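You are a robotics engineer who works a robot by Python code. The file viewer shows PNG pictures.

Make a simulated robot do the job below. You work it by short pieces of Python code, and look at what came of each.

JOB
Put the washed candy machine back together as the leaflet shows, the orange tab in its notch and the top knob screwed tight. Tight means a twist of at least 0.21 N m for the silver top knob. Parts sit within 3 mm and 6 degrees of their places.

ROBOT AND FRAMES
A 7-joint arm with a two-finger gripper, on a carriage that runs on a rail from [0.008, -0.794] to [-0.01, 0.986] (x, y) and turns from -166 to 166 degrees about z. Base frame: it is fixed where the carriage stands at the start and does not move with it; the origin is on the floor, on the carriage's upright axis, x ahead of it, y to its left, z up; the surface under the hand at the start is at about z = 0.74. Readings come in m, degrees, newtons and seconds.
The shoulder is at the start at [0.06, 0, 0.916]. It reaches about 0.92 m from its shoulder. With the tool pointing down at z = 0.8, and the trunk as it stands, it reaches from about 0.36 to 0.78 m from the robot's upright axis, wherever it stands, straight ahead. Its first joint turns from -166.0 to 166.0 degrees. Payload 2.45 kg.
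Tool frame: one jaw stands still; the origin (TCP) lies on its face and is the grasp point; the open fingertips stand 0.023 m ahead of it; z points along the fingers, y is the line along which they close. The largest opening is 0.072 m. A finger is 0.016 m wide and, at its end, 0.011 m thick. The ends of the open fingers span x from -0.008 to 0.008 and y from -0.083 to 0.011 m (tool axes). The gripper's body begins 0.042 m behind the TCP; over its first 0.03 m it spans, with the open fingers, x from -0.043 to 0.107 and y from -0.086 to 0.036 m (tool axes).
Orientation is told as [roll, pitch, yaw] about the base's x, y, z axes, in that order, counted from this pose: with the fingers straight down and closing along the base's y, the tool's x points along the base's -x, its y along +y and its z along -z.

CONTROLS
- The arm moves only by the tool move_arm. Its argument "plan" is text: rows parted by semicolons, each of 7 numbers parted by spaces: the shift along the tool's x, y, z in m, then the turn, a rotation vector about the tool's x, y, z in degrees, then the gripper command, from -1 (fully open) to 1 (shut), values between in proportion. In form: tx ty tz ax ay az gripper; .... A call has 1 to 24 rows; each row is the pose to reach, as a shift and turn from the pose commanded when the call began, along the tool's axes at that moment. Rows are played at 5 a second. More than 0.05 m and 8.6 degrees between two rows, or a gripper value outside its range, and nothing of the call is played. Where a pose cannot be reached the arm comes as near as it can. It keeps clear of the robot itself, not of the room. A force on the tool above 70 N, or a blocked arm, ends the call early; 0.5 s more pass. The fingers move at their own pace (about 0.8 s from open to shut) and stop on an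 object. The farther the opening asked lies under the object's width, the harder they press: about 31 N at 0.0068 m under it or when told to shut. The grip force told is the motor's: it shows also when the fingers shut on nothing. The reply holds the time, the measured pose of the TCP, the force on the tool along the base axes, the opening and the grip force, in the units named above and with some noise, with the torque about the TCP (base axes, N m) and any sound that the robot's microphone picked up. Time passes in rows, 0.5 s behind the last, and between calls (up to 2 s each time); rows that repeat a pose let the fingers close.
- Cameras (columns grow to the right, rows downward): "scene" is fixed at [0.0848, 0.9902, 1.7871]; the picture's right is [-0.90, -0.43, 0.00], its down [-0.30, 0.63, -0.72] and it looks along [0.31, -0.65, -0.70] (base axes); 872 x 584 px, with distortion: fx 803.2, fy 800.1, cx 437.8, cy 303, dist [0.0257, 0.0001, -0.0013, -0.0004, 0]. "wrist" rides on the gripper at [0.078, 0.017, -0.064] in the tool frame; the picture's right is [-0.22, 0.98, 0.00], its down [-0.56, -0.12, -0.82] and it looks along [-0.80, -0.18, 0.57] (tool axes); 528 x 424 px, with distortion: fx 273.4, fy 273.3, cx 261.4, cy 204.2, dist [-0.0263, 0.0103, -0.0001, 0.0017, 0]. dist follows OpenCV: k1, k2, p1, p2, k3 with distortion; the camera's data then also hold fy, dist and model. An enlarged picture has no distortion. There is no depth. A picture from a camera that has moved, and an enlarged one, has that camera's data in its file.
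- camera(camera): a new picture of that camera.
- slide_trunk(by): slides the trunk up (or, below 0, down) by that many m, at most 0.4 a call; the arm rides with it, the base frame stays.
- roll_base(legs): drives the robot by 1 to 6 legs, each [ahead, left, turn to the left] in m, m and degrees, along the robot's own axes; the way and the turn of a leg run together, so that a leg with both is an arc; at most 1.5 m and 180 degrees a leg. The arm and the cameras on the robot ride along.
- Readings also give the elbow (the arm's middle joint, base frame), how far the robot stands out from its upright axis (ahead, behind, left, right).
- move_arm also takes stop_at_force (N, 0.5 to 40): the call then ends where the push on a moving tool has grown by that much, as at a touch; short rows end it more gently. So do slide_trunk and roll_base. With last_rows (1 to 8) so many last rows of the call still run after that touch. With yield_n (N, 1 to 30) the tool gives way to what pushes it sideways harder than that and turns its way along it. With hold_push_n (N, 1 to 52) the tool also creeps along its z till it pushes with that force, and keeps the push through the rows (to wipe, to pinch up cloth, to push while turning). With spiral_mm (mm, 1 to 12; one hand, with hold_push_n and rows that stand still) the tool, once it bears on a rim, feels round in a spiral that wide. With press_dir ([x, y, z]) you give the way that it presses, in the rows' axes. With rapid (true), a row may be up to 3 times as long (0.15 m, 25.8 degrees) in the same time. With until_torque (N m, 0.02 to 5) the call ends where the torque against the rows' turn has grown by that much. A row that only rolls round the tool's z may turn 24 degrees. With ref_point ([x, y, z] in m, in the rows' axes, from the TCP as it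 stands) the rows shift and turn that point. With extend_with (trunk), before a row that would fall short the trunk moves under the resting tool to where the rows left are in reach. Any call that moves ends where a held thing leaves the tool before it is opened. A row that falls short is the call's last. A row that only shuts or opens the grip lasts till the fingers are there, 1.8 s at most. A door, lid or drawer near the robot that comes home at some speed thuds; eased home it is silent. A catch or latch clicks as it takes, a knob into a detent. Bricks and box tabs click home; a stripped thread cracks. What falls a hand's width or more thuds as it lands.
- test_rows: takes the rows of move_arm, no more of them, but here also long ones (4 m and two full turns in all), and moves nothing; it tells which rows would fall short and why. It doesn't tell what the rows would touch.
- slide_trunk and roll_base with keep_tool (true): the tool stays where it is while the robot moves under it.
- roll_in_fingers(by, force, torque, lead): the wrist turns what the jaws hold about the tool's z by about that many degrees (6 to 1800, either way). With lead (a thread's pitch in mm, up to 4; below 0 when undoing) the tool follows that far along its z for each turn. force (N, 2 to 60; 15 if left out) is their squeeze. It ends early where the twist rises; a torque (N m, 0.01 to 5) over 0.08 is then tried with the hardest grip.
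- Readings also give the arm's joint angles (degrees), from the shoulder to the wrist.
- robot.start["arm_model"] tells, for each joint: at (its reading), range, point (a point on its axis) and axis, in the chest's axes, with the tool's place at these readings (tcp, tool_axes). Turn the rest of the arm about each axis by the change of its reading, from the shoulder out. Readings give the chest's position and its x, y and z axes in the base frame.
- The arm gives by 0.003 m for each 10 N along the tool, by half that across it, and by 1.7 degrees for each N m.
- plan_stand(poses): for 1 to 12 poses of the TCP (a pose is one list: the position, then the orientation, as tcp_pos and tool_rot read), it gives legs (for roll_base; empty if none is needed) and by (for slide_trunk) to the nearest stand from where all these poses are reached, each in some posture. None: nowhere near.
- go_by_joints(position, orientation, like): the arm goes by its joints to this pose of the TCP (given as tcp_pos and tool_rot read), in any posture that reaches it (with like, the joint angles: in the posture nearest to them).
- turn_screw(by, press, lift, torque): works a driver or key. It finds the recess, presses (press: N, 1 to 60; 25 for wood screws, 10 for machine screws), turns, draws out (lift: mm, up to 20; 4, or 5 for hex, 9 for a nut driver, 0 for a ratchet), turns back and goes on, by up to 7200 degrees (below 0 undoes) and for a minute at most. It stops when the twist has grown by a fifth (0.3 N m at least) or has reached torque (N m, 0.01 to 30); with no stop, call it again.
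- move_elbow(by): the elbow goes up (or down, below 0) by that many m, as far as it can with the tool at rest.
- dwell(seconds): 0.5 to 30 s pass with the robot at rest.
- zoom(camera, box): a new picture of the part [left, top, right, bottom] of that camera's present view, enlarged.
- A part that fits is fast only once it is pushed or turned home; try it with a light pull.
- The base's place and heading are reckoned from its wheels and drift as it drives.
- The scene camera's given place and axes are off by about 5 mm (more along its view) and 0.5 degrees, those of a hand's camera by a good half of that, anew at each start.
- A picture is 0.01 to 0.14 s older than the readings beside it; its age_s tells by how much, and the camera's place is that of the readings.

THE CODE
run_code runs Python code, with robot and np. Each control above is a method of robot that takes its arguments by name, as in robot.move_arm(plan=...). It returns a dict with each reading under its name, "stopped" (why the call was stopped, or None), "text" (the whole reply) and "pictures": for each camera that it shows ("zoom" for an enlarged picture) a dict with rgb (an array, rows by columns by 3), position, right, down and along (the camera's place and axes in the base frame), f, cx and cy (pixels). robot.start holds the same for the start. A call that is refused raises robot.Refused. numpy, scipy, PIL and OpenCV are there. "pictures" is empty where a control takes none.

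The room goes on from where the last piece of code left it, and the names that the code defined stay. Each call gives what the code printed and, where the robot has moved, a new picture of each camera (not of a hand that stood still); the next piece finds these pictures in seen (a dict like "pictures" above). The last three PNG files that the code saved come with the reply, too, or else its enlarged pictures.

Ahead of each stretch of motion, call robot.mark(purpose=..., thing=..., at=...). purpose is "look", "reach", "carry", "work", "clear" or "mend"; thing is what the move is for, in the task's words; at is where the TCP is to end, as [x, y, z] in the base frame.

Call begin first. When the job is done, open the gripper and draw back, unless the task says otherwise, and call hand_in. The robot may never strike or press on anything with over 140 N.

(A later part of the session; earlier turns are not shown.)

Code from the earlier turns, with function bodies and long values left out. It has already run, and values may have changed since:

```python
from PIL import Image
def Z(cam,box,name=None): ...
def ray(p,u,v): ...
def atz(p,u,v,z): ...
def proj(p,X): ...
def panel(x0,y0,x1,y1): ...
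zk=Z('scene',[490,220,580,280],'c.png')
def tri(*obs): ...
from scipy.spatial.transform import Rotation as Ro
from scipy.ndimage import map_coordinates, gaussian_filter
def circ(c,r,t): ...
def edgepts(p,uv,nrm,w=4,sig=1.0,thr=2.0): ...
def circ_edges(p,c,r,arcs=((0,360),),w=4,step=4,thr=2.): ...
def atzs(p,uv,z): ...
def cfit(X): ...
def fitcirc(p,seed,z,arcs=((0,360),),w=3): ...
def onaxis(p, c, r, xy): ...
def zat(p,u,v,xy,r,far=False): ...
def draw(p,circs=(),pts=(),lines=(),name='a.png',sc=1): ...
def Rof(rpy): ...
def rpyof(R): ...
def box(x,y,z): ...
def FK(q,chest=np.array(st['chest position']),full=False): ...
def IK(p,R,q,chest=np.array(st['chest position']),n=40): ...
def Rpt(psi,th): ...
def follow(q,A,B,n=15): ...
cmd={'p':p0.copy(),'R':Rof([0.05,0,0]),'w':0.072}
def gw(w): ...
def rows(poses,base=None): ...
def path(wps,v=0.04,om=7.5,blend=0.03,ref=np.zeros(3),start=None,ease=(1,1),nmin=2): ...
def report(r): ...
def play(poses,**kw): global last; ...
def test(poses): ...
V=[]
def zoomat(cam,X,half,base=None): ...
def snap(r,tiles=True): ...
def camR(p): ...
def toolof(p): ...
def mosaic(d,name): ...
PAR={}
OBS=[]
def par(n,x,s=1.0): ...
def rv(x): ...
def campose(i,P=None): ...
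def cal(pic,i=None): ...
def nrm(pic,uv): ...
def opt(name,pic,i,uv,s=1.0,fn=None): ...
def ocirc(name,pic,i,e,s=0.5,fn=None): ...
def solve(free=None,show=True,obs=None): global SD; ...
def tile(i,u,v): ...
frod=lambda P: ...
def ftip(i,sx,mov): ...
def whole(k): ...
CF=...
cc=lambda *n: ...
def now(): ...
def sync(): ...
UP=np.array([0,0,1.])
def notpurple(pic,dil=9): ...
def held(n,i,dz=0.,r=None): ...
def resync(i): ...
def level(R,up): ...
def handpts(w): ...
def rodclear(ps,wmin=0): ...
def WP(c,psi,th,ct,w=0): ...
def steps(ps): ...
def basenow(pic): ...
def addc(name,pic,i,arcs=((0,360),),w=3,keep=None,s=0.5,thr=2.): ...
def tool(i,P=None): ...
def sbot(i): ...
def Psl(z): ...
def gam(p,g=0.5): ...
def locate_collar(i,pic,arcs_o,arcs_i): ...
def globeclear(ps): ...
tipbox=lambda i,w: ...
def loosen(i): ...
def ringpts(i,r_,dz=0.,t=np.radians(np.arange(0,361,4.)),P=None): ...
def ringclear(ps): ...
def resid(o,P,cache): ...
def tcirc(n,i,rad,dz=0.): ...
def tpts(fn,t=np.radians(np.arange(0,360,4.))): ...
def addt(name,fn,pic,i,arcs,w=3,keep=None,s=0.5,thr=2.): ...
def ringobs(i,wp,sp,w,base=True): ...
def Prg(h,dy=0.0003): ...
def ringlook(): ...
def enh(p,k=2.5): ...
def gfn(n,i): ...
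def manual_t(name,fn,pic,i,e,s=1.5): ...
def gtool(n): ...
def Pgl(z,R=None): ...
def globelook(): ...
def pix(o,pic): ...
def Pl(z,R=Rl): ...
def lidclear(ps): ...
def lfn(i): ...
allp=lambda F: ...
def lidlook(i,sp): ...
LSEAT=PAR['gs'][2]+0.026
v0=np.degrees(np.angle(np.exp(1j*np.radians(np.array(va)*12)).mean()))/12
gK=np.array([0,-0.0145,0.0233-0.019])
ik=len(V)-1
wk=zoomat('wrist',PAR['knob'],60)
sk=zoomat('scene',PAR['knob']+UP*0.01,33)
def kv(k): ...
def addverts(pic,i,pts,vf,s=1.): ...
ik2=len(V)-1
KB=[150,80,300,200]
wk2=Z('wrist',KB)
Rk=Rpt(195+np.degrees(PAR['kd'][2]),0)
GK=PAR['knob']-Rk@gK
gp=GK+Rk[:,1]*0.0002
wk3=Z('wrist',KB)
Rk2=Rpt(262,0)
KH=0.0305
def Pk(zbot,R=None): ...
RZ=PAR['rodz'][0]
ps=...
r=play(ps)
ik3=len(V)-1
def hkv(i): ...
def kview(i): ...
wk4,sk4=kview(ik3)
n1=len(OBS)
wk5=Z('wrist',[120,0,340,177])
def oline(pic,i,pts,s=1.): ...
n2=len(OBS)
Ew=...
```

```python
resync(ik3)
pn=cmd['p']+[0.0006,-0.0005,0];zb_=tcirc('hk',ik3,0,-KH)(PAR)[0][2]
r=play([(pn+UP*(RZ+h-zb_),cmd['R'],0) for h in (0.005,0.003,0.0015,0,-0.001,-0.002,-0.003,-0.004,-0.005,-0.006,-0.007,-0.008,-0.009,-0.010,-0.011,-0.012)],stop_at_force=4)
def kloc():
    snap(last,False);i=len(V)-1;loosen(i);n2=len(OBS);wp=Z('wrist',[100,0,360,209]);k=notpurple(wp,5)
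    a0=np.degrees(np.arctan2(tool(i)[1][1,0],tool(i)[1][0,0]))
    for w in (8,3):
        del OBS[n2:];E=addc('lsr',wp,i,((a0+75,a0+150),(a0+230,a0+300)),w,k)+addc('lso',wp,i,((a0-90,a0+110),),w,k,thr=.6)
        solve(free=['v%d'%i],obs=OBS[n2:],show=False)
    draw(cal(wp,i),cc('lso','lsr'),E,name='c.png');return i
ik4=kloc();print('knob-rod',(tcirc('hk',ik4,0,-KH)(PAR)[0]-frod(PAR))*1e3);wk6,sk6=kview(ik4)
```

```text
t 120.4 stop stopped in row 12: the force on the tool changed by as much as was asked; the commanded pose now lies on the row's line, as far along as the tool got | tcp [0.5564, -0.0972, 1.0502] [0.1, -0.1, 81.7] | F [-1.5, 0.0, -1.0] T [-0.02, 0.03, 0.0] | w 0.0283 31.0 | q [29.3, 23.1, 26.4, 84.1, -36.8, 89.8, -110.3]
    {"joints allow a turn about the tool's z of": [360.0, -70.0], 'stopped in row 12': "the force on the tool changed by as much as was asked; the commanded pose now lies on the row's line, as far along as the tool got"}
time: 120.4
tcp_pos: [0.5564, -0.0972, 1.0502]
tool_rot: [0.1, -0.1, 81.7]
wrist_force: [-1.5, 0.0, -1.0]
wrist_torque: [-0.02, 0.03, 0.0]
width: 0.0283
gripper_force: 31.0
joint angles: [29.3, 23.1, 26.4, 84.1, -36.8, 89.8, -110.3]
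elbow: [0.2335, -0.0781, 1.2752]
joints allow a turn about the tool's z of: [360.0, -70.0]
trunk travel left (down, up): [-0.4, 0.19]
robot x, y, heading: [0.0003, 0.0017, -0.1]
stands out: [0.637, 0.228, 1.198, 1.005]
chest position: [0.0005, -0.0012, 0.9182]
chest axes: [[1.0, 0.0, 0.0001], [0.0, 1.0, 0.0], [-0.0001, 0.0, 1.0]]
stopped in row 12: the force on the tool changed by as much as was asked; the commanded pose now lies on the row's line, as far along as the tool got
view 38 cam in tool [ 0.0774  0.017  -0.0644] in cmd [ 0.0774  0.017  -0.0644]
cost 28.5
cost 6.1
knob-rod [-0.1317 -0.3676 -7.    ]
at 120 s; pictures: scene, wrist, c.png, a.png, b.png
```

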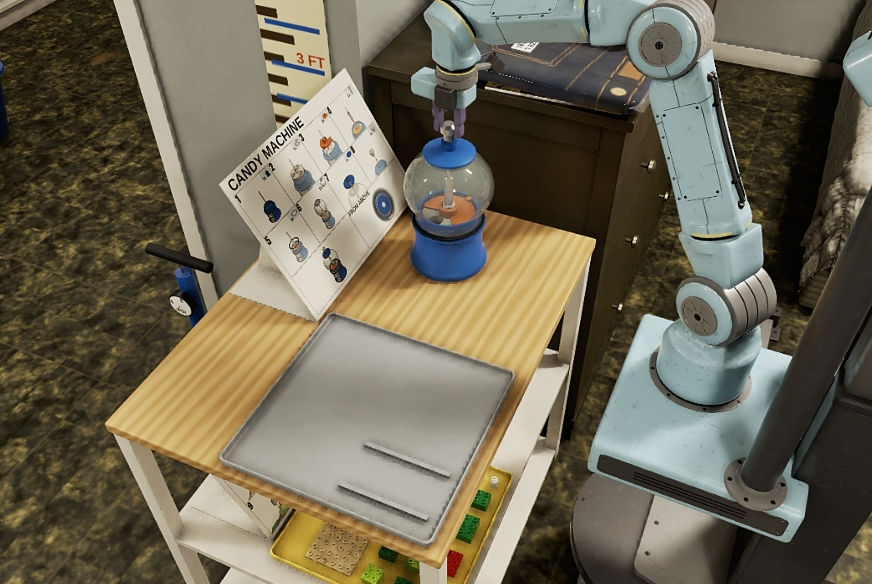

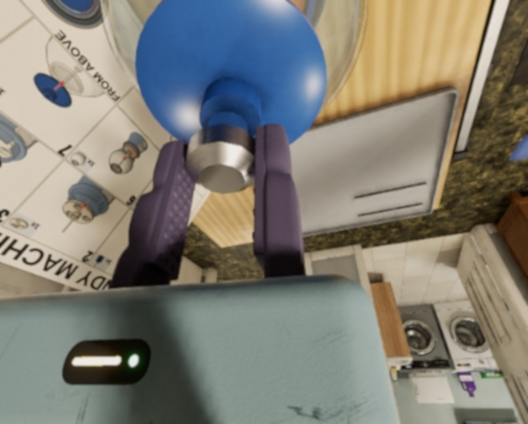

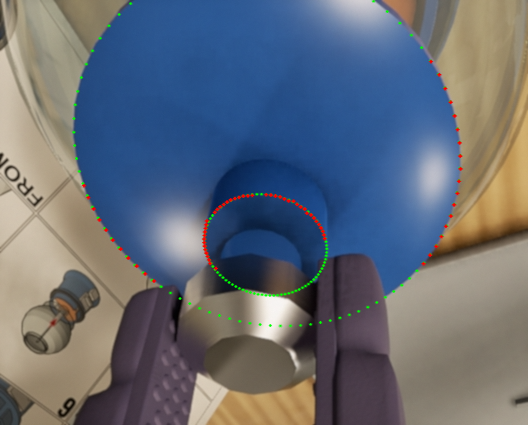

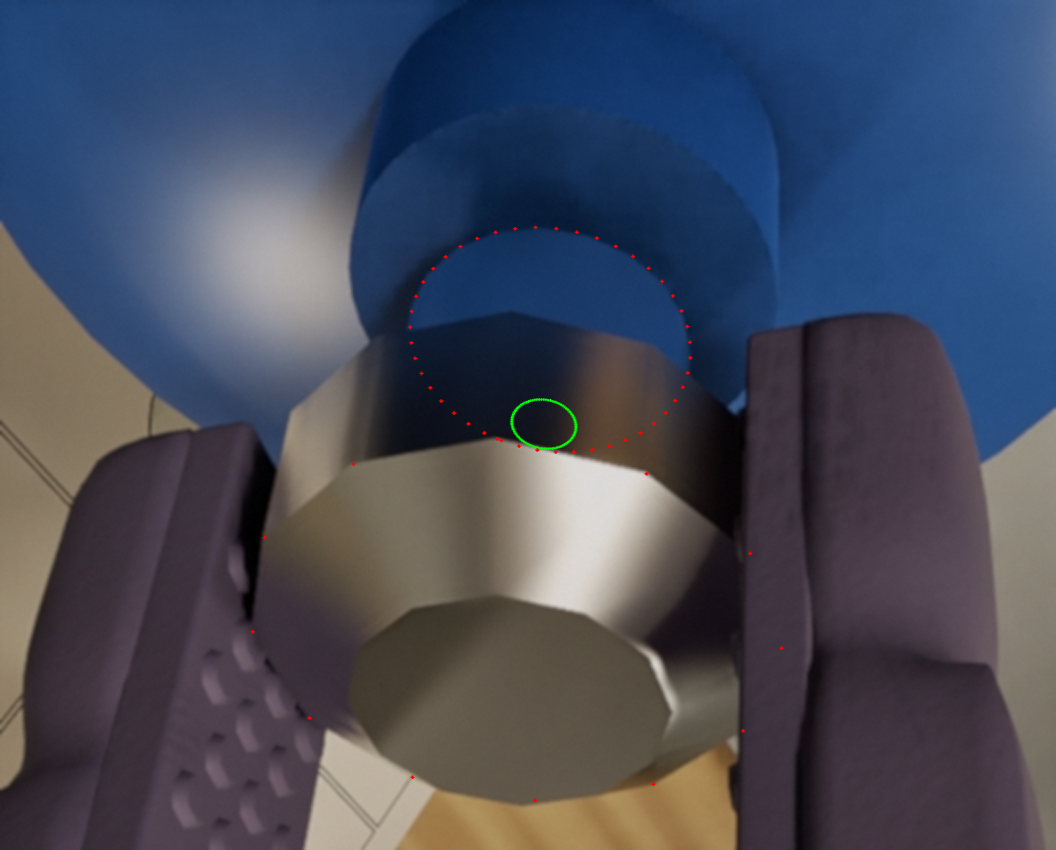

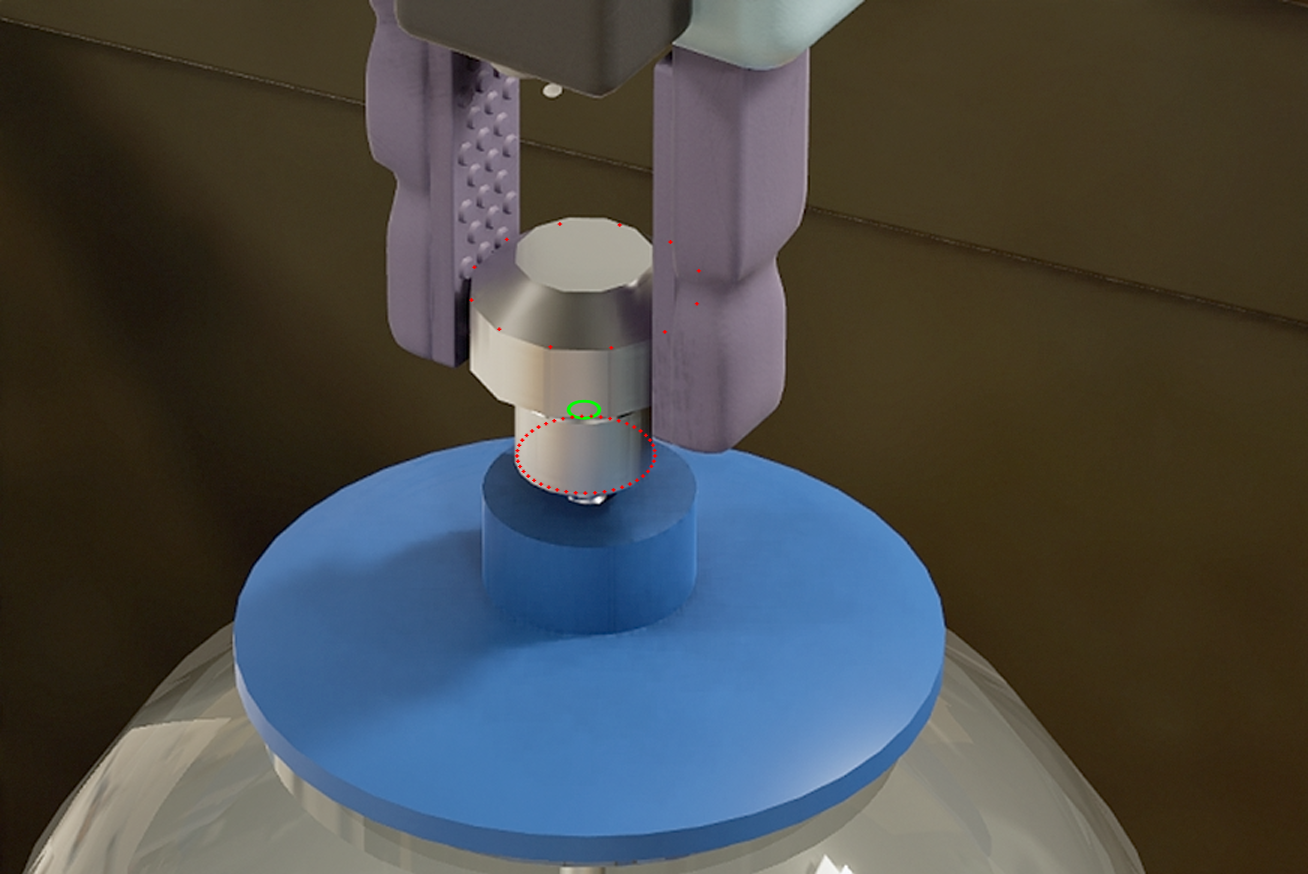

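```python
robot.mark(purpose='work',thing='silver top knob',at=list(Pk(PAR['ls'][2])))
r=robot.roll_in_fingers(by=30,force=15,torque=0.25,lead=1.0);last=r;print(r['text'])
p,R=np.array(r['tcp_pos']),Rof(r['tool_rot']);print('rod in tool',R.T@(frod(PAR)-p))
def kscene(name='a.png'):
    sp=zoomat('scene',frod(PAR),33);c_=cal(gam(sp,.7))
    draw(c_,cc('lsr'),name=name,sc=1.5);return sp
sk7=kscene()
```

```text
time: 123.2
tcp_pos: [0.557, -0.0917, 1.0498]
tool_rot: [0.2, -0.2, 52.3]
wrist_force: [-1.6, 3.7, -1.5]
mean force: [-0.86, 4.42, 0.04]
wrist_torque: [0.04, 0.06, 0.04]
width: 0.0444
gripper_force: 0.0
joint angles: [25.1, 22.4, 20.8, 84.2, -34.1, 89.3, -82.3]
elbow: [0.2362, -0.0676, 1.282]
trunk travel left (down, up): [-0.4, 0.19]
robot x, y, heading: [0.0003, 0.0017, -0.1]
stands out: [0.632, 0.228, 1.198, 1.005]
chest position: [0.0004, -0.0009, 0.9181]
chest axes: [[1.0, 0.0, 0.0002], [0.0, 1.0, -0.0003], [-0.0002, 0.0003, 1.0]]
fingers rolled: 30.0
strokes: 1
rod in tool [-0.0024 -0.0153  0.0273]
at 123 s; pictures: scene, wrist, a.png
```

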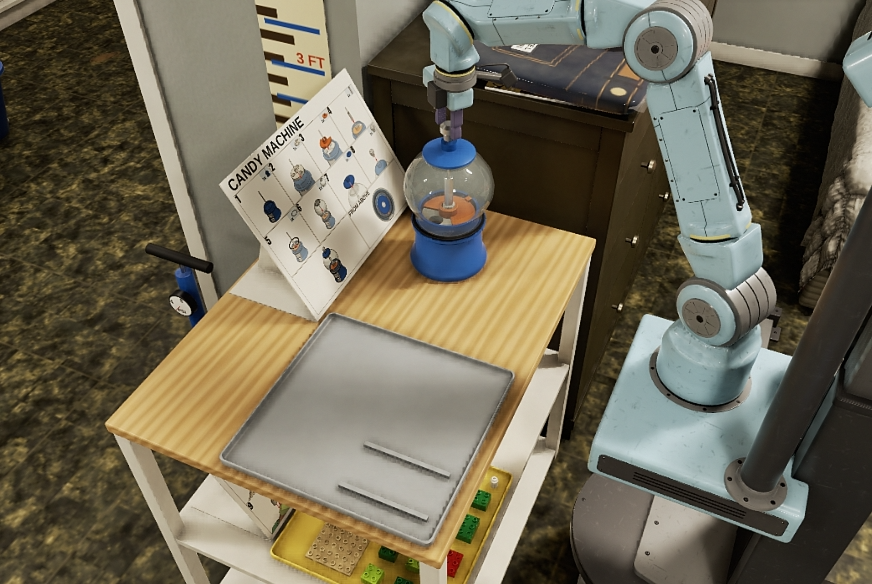

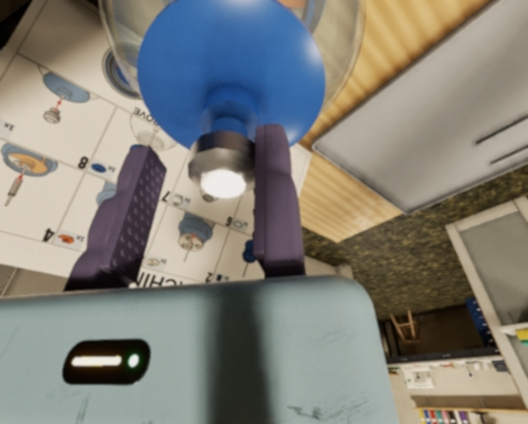

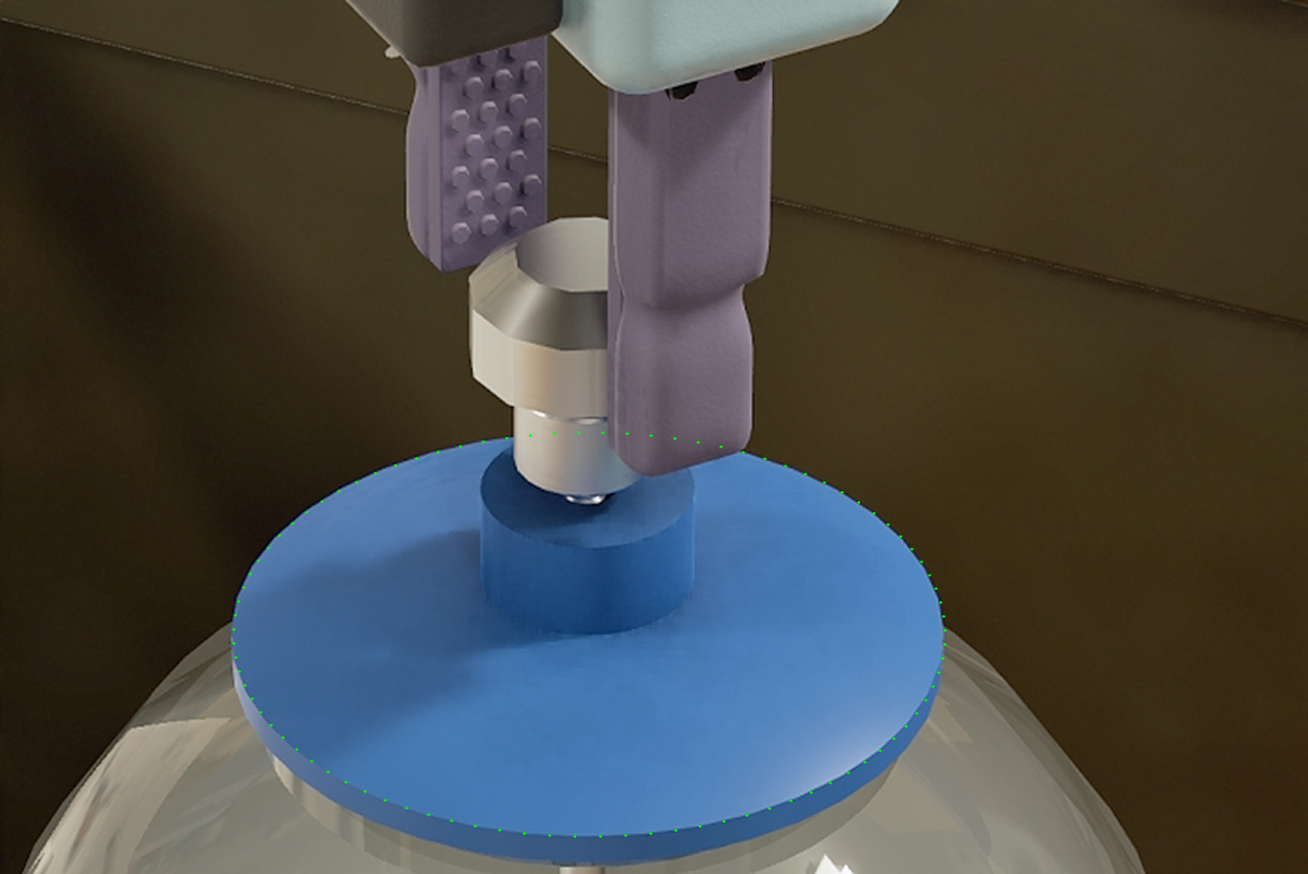

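```python
cmd.update(p=np.array(r['tcp_pos']),R=Rof(r['tool_rot']),w=0.044)
ik5=kloc();p,R=tool(ik5);print('rod in tool',R.T@(frod(PAR)-p),p,now()[0],tool(ik4)[0])
wk7,sk7=kview(ik5)
print(FK(V[ik4]['r']['joint angles'],np.array(V[ik4]['r']['chest position']))[0],FK(r['joint angles'],np.array(r['chest position']))[0])
```

```text
view 39 cam in tool [ 0.0787  0.0166 -0.0647] in cmd [ 0.0787  0.0166 -0.0647]
cost 27.4
cost 8.2
rod in tool [-0.0037 -0.0152  0.0275] [ 0.5562 -0.0927  1.05  ] [ 0.5573 -0.0927  1.0502] [ 0.556  -0.0974  1.05  ]
[ 0.5574 -0.0981  1.0503] [ 0.5578 -0.0932  1.0502]
at 123 s; pictures: c.png, a.png, b.png
```

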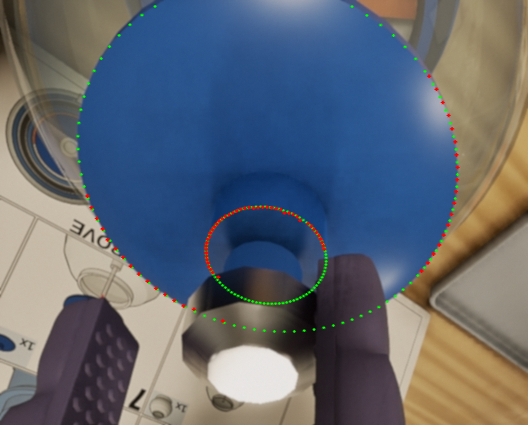

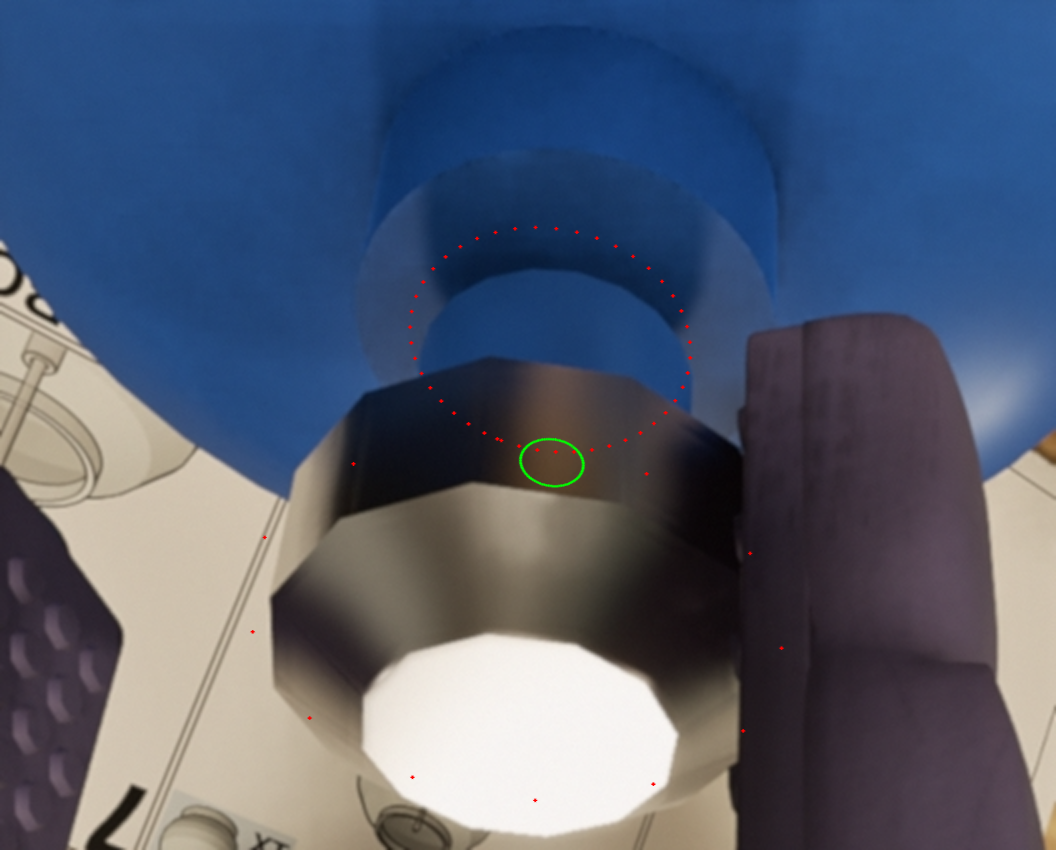

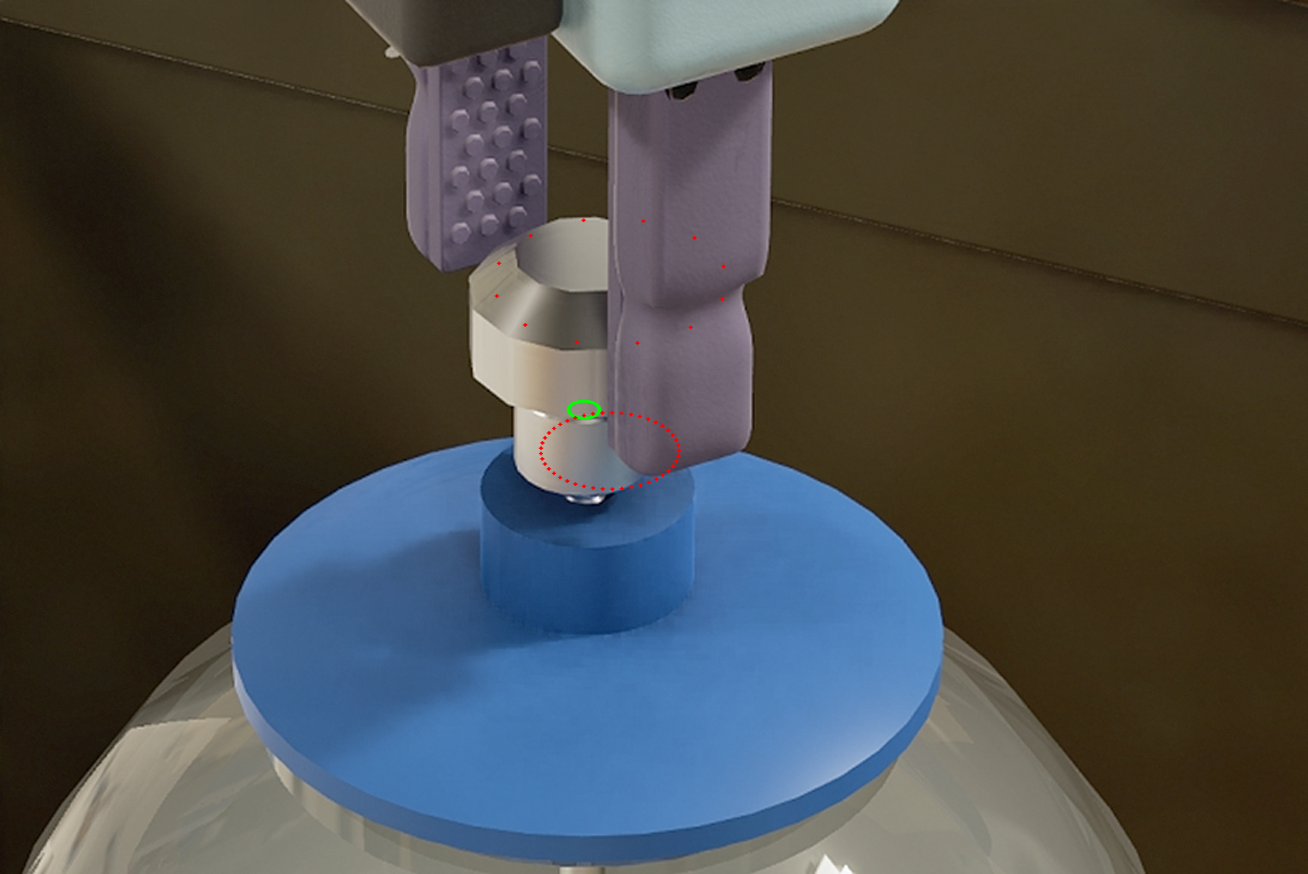

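```python
resync(ik5);cmd['p']=cmd['p']-np.array(r['mean force'])*0.00015*[1,1,0]
AXY=PAR['base'][:2]+[-0.0001,-0.0002]
ktop=RZ-0.007+KH
va=[np.degrees(np.arctan2(*(atz(cal(sk7),u/1.5-.17,v/1.5-.17,ktop-0.00505)[:2]-AXY)[::-1])) for u,v in((513,338),(574,349),(475,311))];print(va)
v1=np.degrees(np.angle(np.exp(1j*np.radians(np.array(va)*12)).mean()))/12
psi=232+((v1+15-232+15)%30-15);print(psi)
def KP(psi,z,out=0.,w=0.):
    R=Rpt(psi,0);return (np.r_[AXY,z]+R[:,1]*(0.0146+out),R,w)
zk_=cmd['p'][2]
robot.mark(purpose='mend',thing='silver top knob',at=list(KP(psi,zk_)[0]))
r=play([(cmd['p']+cmd['R'][:,1]*0.0025,cmd['R'],0.04),KP(psi,zk_,0.002,0.036),KP(psi,zk_,0.0003,0.033),KP(psi,zk_,0.0003,0.0)])
ik6=kloc();p,R=tool(ik6);print('rod in tool',R.T@(frod(PAR)-p),(p-cmd['p'])*1e3);wk7,sk7=kview(ik6)
```

```text
[np.float64(77.487213777373), np.float64(108.85165305341675), np.float64(47.27479136381894)]
242.8695644696929
t 124.6 stop None | tcp [0.5576, -0.0918, 1.0494] [0.0, 0.3, 62.6] | F [-3.5, 1.4, -0.2] T [-0.03, -0.03, 0.02] | w 0.0289 30.8 | q [25.9, 22.7, 22.3, 84.0, -35.4, 89.5, -91.7]
    {"joints allow a turn about the tool's z of": [360.0, -90.0]}
    meas-cmd mm [ 0.43  0.65 -0.61] deg [-0.27  0.14 -0.27]
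view 40 cam in tool [ 0.0781  0.0159 -0.0644] in cmd [ 0.0769  0.0162 -0.0642]
cost 99.8
cost 10.5
rod in tool [-0.0009 -0.0147  0.0272] [-0.0649 -0.4464 -0.4057]
at 125 s; pictures: scene, wrist, c.png, a.png, b.png
```

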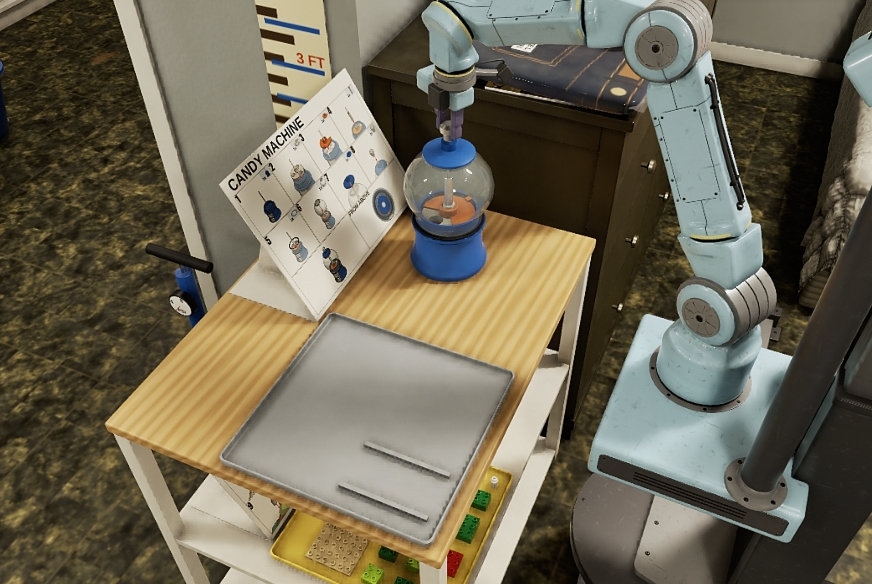

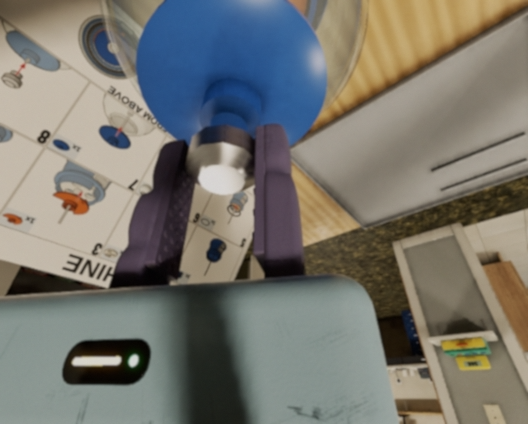

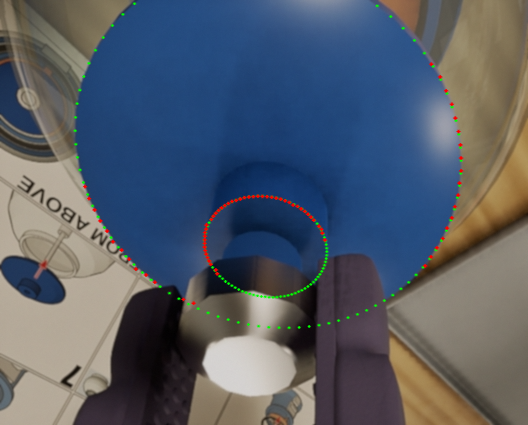

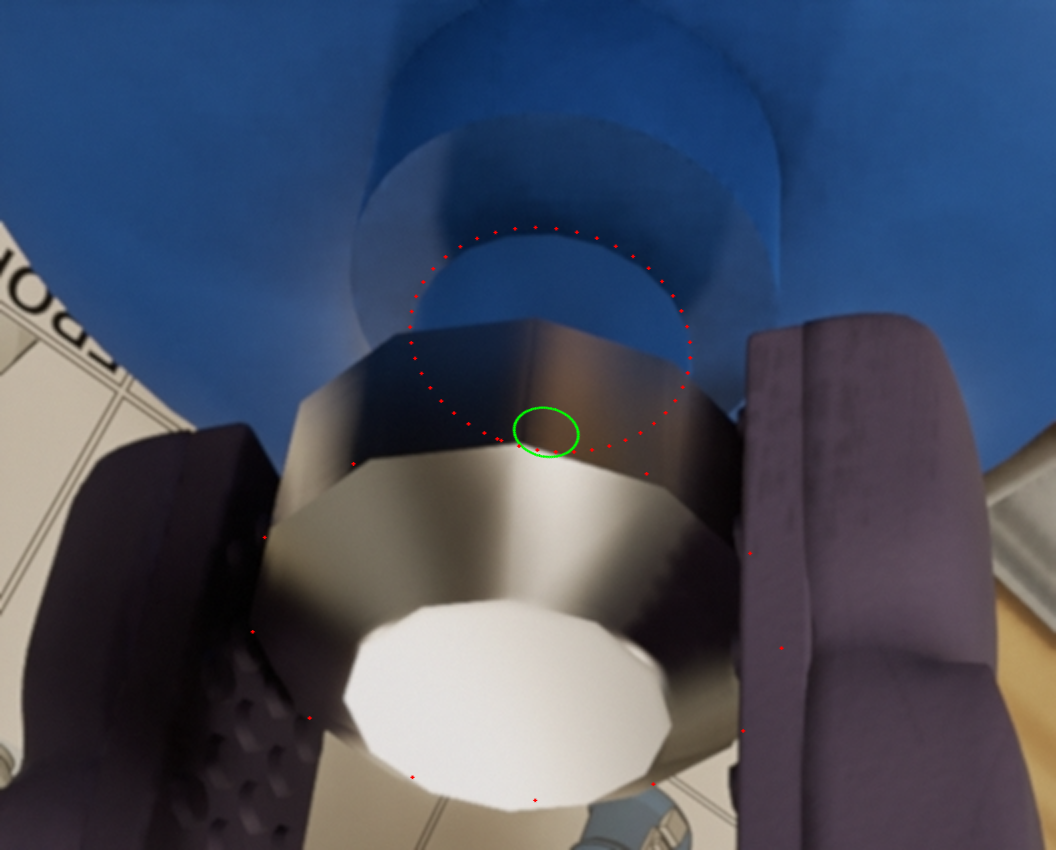

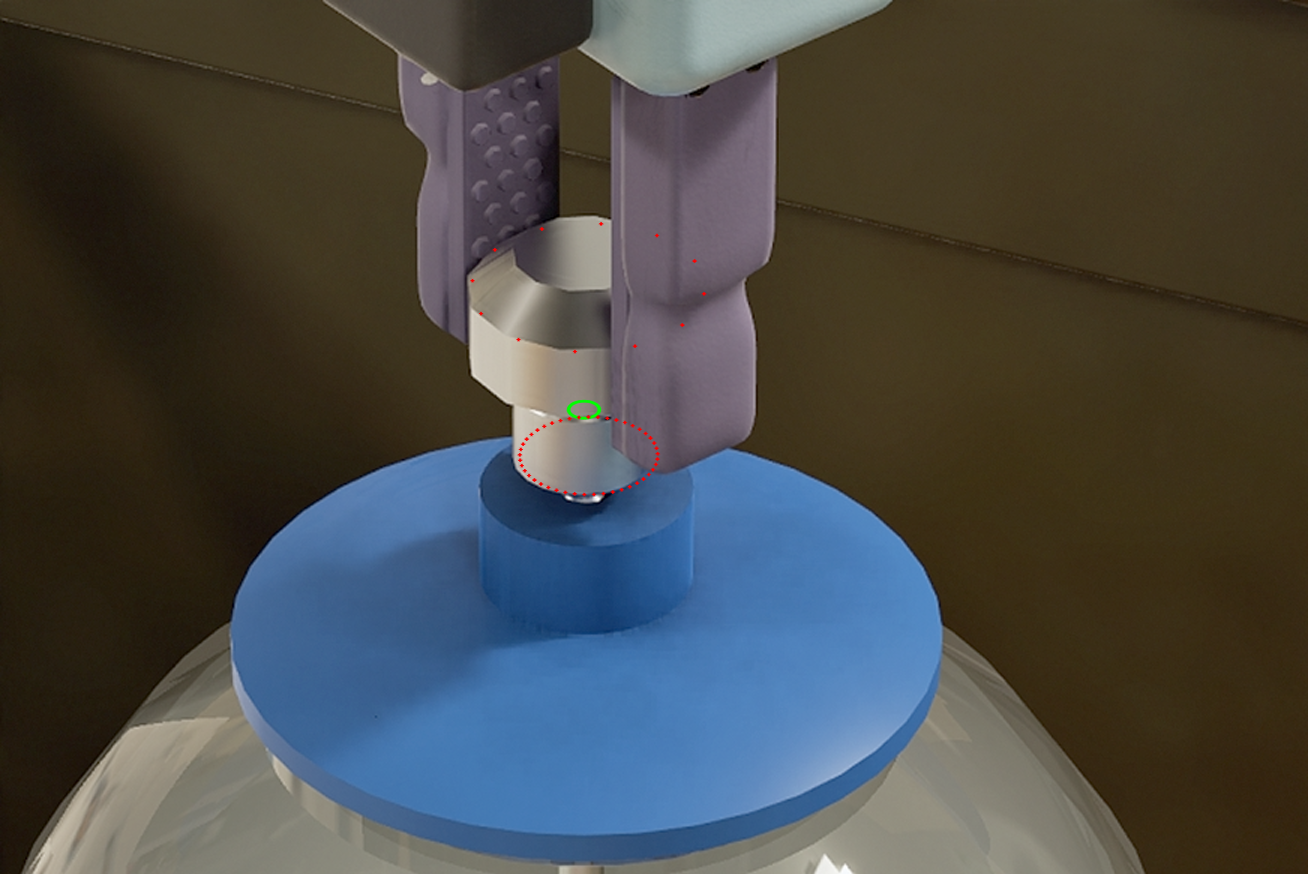

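```python
def turn(deg,ref,sh=(0,0,0),lead=0.001,step=15.,w=0.,ease=True,hold=0,**kw):
    global last
    n=int(np.ceil(abs(deg)/step+(1.8 if ease else 0)));sp=np.ones(n)
    if ease: sp=np.minimum(sp,np.minimum(0.37*np.arange(1,n+1),0.37*np.arange(n,0,-1)))
    A=list(np.cumsum(sp)/sp.sum()*deg)+[deg]*hold;ref=np.array(ref,float)
    plan='; '.join('%.5f %.5f %.5f 0 0 %.3f %.4f'%(sh[0],sh[1],sh[2]+lead*a/360,a,gw(w)) for a in A)
    r=robot.move_arm(plan=plan,ref_point=[float(x) for x in ref],**kw);last=r;report(r)
    if r['stopped']:
        R=Rof(r['tool_rot']);a=Ro.from_matrix(cmd['R'].T@R).as_rotvec(degrees=True)[2];deg=a%360 if deg>0 and a<-5 else a;print('turned',deg)
    Rn=cmd['R']@rv([0,0,np.radians(deg)])
    cmd.update(p=cmd['p']+cmd['R']@(ref+np.array(sh)+[0,0,lead*deg/360])-Rn@ref,R=Rn,w=w)
    print('   F tool',np.round(Rn.T@r['wrist_force'],1),'twist',round((np.array(r['wrist_torque'])-np.cross(Rn@ref,r['wrist_force']))[2],3),'meas-cmd',np.round((np.array(r['tcp_pos'])-cmd['p'])*1e3,1))
    return r
robot.mark(purpose='work',thing='silver top knob',at=list(KP(psi-225,zk_-0.001)[0]))
try:
    r=turn(225,(-0.0008,-0.0147,0),(0,0.0005,0.0006),until_torque=0.25)
    ik7=kloc();p,R=tool(ik7);print('rod in tool',R.T@(frod(PAR)-p),(p-cmd['p'])*1e3);wk7,sk7=kview(ik7)
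except robot.Refused as e: print('refused',e)
```

```text
refused row 2 steps farther than a row can; nothing moved
at 125 s; pictures: scene, wrist
```

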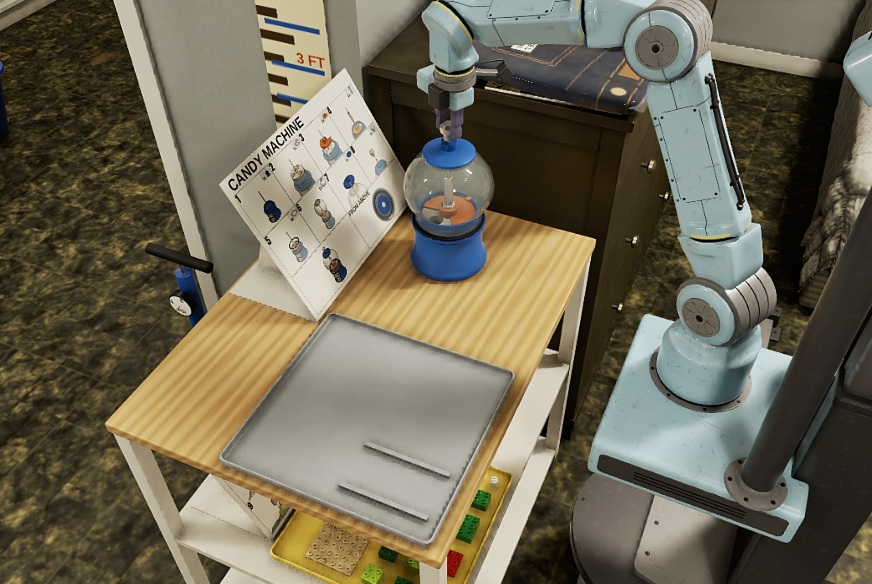

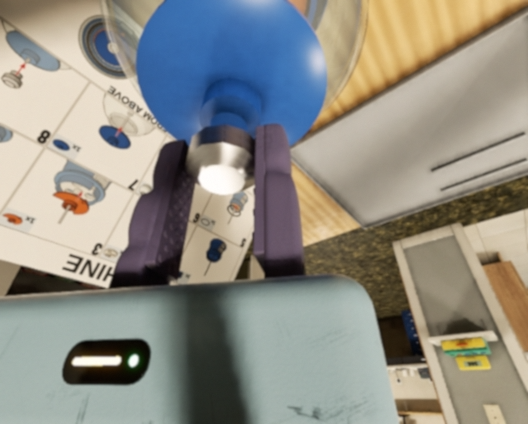

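```python
try:
    r=turn(225,(-0.0008,-0.0147,0),(0,0.0005,0.0009),lead=0,until_torque=0.25)
except robot.Refused as e:
    print('refused',e)
    r=turn(204,(-0.0008,-0.0147,0),(0,0.0005,0.0006),step=8.5,ease=False,until_torque=0.25)
ik7=kloc();p,R=tool(ik7);print('rod in tool',R.T@(frod(PAR)-p),(p-cmd['p'])*1e3);wk7,sk7=kview(ik7)
```

```text
refused row 2 steps farther than a row can; nothing moved
t 129.8 stop None | tcp [0.5808, -0.1092, 1.0491] [-0.1, -0.3, -141.5] | F [-3.1, 1.3, -0.2] T [0.03, -0.02, 0.04] | w 0.0289 30.8 | q [-1.7, 26.5, -21.0, 77.8, -18.5, 92.7, 94.4]
    {"joints allow a turn about the tool's z of": [160.0, -290.0]}
   F tool [-1.6 -3.   0.2] twist 0.019 meas-cmd [ 0.8 -0.   0.3]
view 41 cam in tool [ 0.0778  0.0169 -0.0646] in cmd [ 0.0786  0.018  -0.0645]
cost 53.8
cost 11.8
rod in tool [-0.     -0.015   0.0263] [ 0.0956 -1.5064 -0.1296]
at 130 s; pictures: scene, wrist, c.png, a.png, b.png
```

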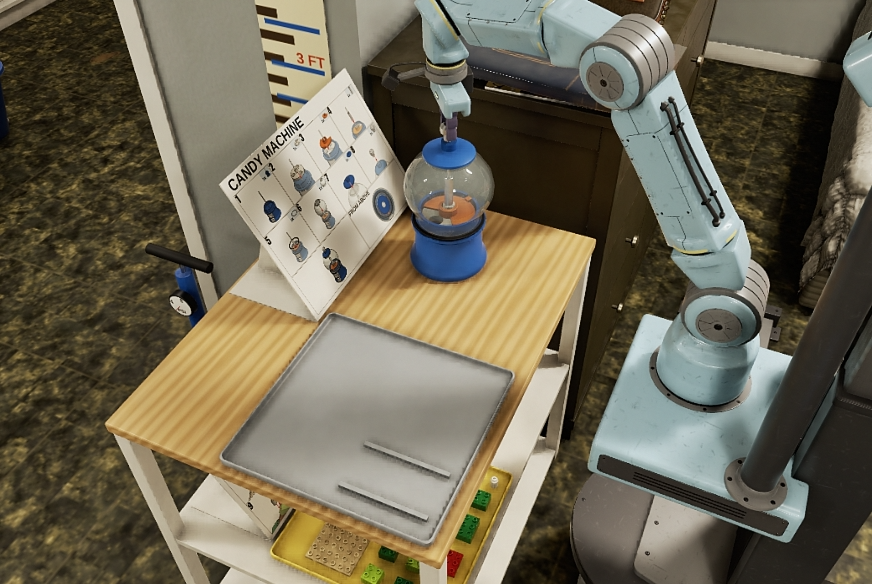

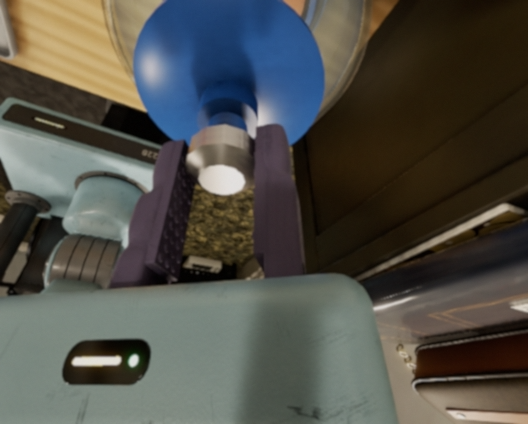

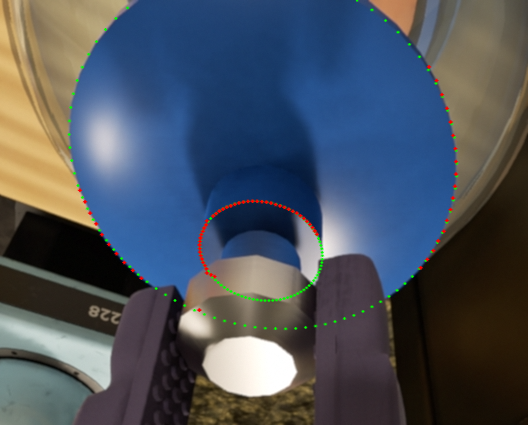

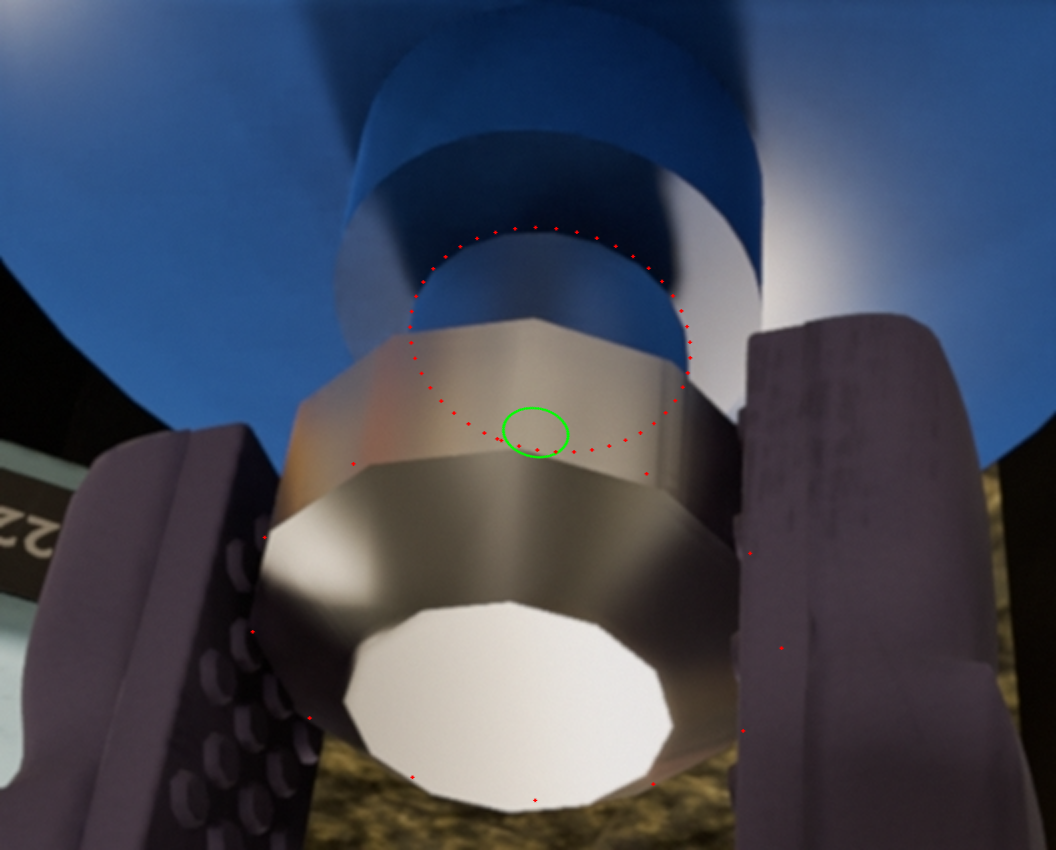

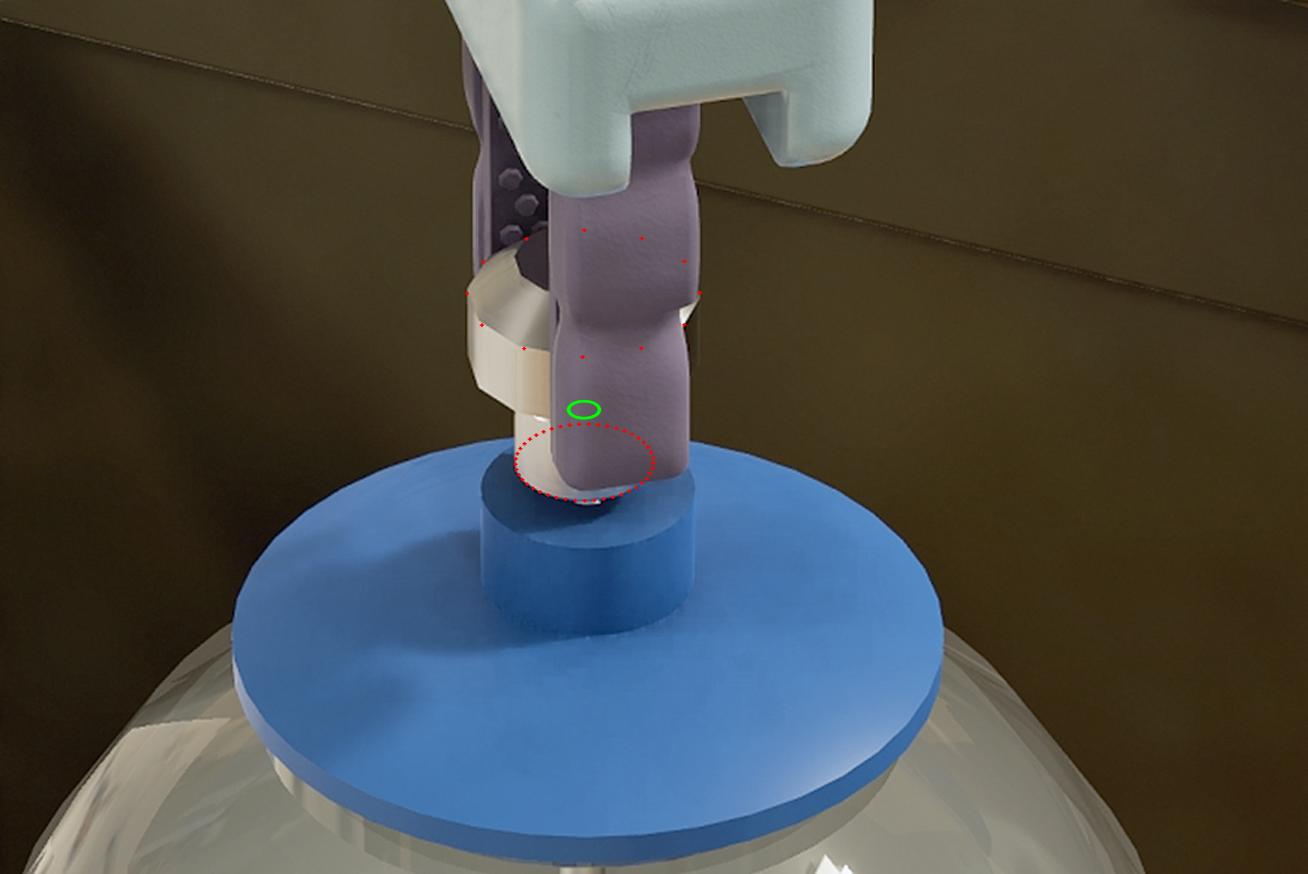

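```python
KR=np.array([0,-0.0147,0])
def back(deg,axis):
    # open, swing back about the rod, shut; axis = the rod in the commanded tool frame
    global last
    n=int(np.ceil(deg/21+1.8));sp=np.minimum(1,np.minimum(0.37*np.arange(1,n+1),0.37*np.arange(n,0,-1)));A=-np.cumsum(sp)/sp.sum()*deg
    seq=[(0,0.0035,0.038)]+[(a,0.0038,0.038) for a in A[:-1]]+[(-deg,0.002,0.038),(-deg,0.0002,0.033),(-deg,0.0002,0.0)]
    out=['0 0 0 0 0 0 %.4f'%gw(0.038)]
    for a,o,w in seq:
        d=np.r_[axis[:2],0]-rv([0,0,np.radians(a)])@(KR-[0,o,0]);out.append('%.5f %.5f 0 0 0 %.3f %.4f'%(d[0],d[1],a,gw(w)))
    r=robot.move_arm(plan='; '.join(out),rapid=True);last=r;report(r);assert not r['stopped']
    cmd.update(p=cmd['p']+cmd['R']@d,R=cmd['R']@rv([0,0,np.radians(a)]),w=0.);return r
def gap(sp):
    c_=cal(sp);best=[]
    im=gaussian_filter(sp['rgb'].astype(float),(0.7,0.7,0));t=np.radians(np.arange(50,170,3.))
    for g in np.arange(-0.001,0.006,0.00005):
        uv=proj(c_,circ(np.r_[AXY,PAR['ls'][2]+g],0.009,t));f=lambda dv:map_coordinates(im[...,0],[uv[:,1]+dv,uv[:,0]],order=1)
        best.append(((f(-1)-f(1)).mean(),g))
    return round(max(best)[1]*1e3,2)
print('gaps',gap(sk6),gap(sk7))
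ax_=np.array([-0.0008,-0.0147,0])+cmd['R'].T@np.array([-3.1,1.3,0])*0.00015
r=back(236,ax_)
ik8=kloc();p,R=tool(ik8);print('rod in tool',R.T@(frod(PAR)-p),(p-cmd['p'])*1e3);wk7,sk7=kview(ik8);print('gap',gap(sk7))
```

```text
gaps 4.5 3.85
t 133.9 stop None | tcp [0.5557, -0.1002, 1.0484] [-0.2, 0.4, 94.6] | F [2.1, -0.5, 0.7] T [-0.04, 0.08, 0.02] | w 0.0289 30.6 | q [28.0, 22.7, 24.1, 84.5, -36.0, 88.9, -123.8]
    {"joints allow a turn about the tool's z of": [360.0, -60.0]}
view 42 cam in tool [ 0.0782  0.0156 -0.0641] in cmd [ 0.0787  0.0154 -0.0642]
cost 55.7
cost 4.7
rod in tool [-0.0011 -0.015   0.0258] [ 0.7841 -1.9432 -0.6166]
gap 3.85
at 134 s; pictures: scene, wrist, c.png, a.png, b.png
```

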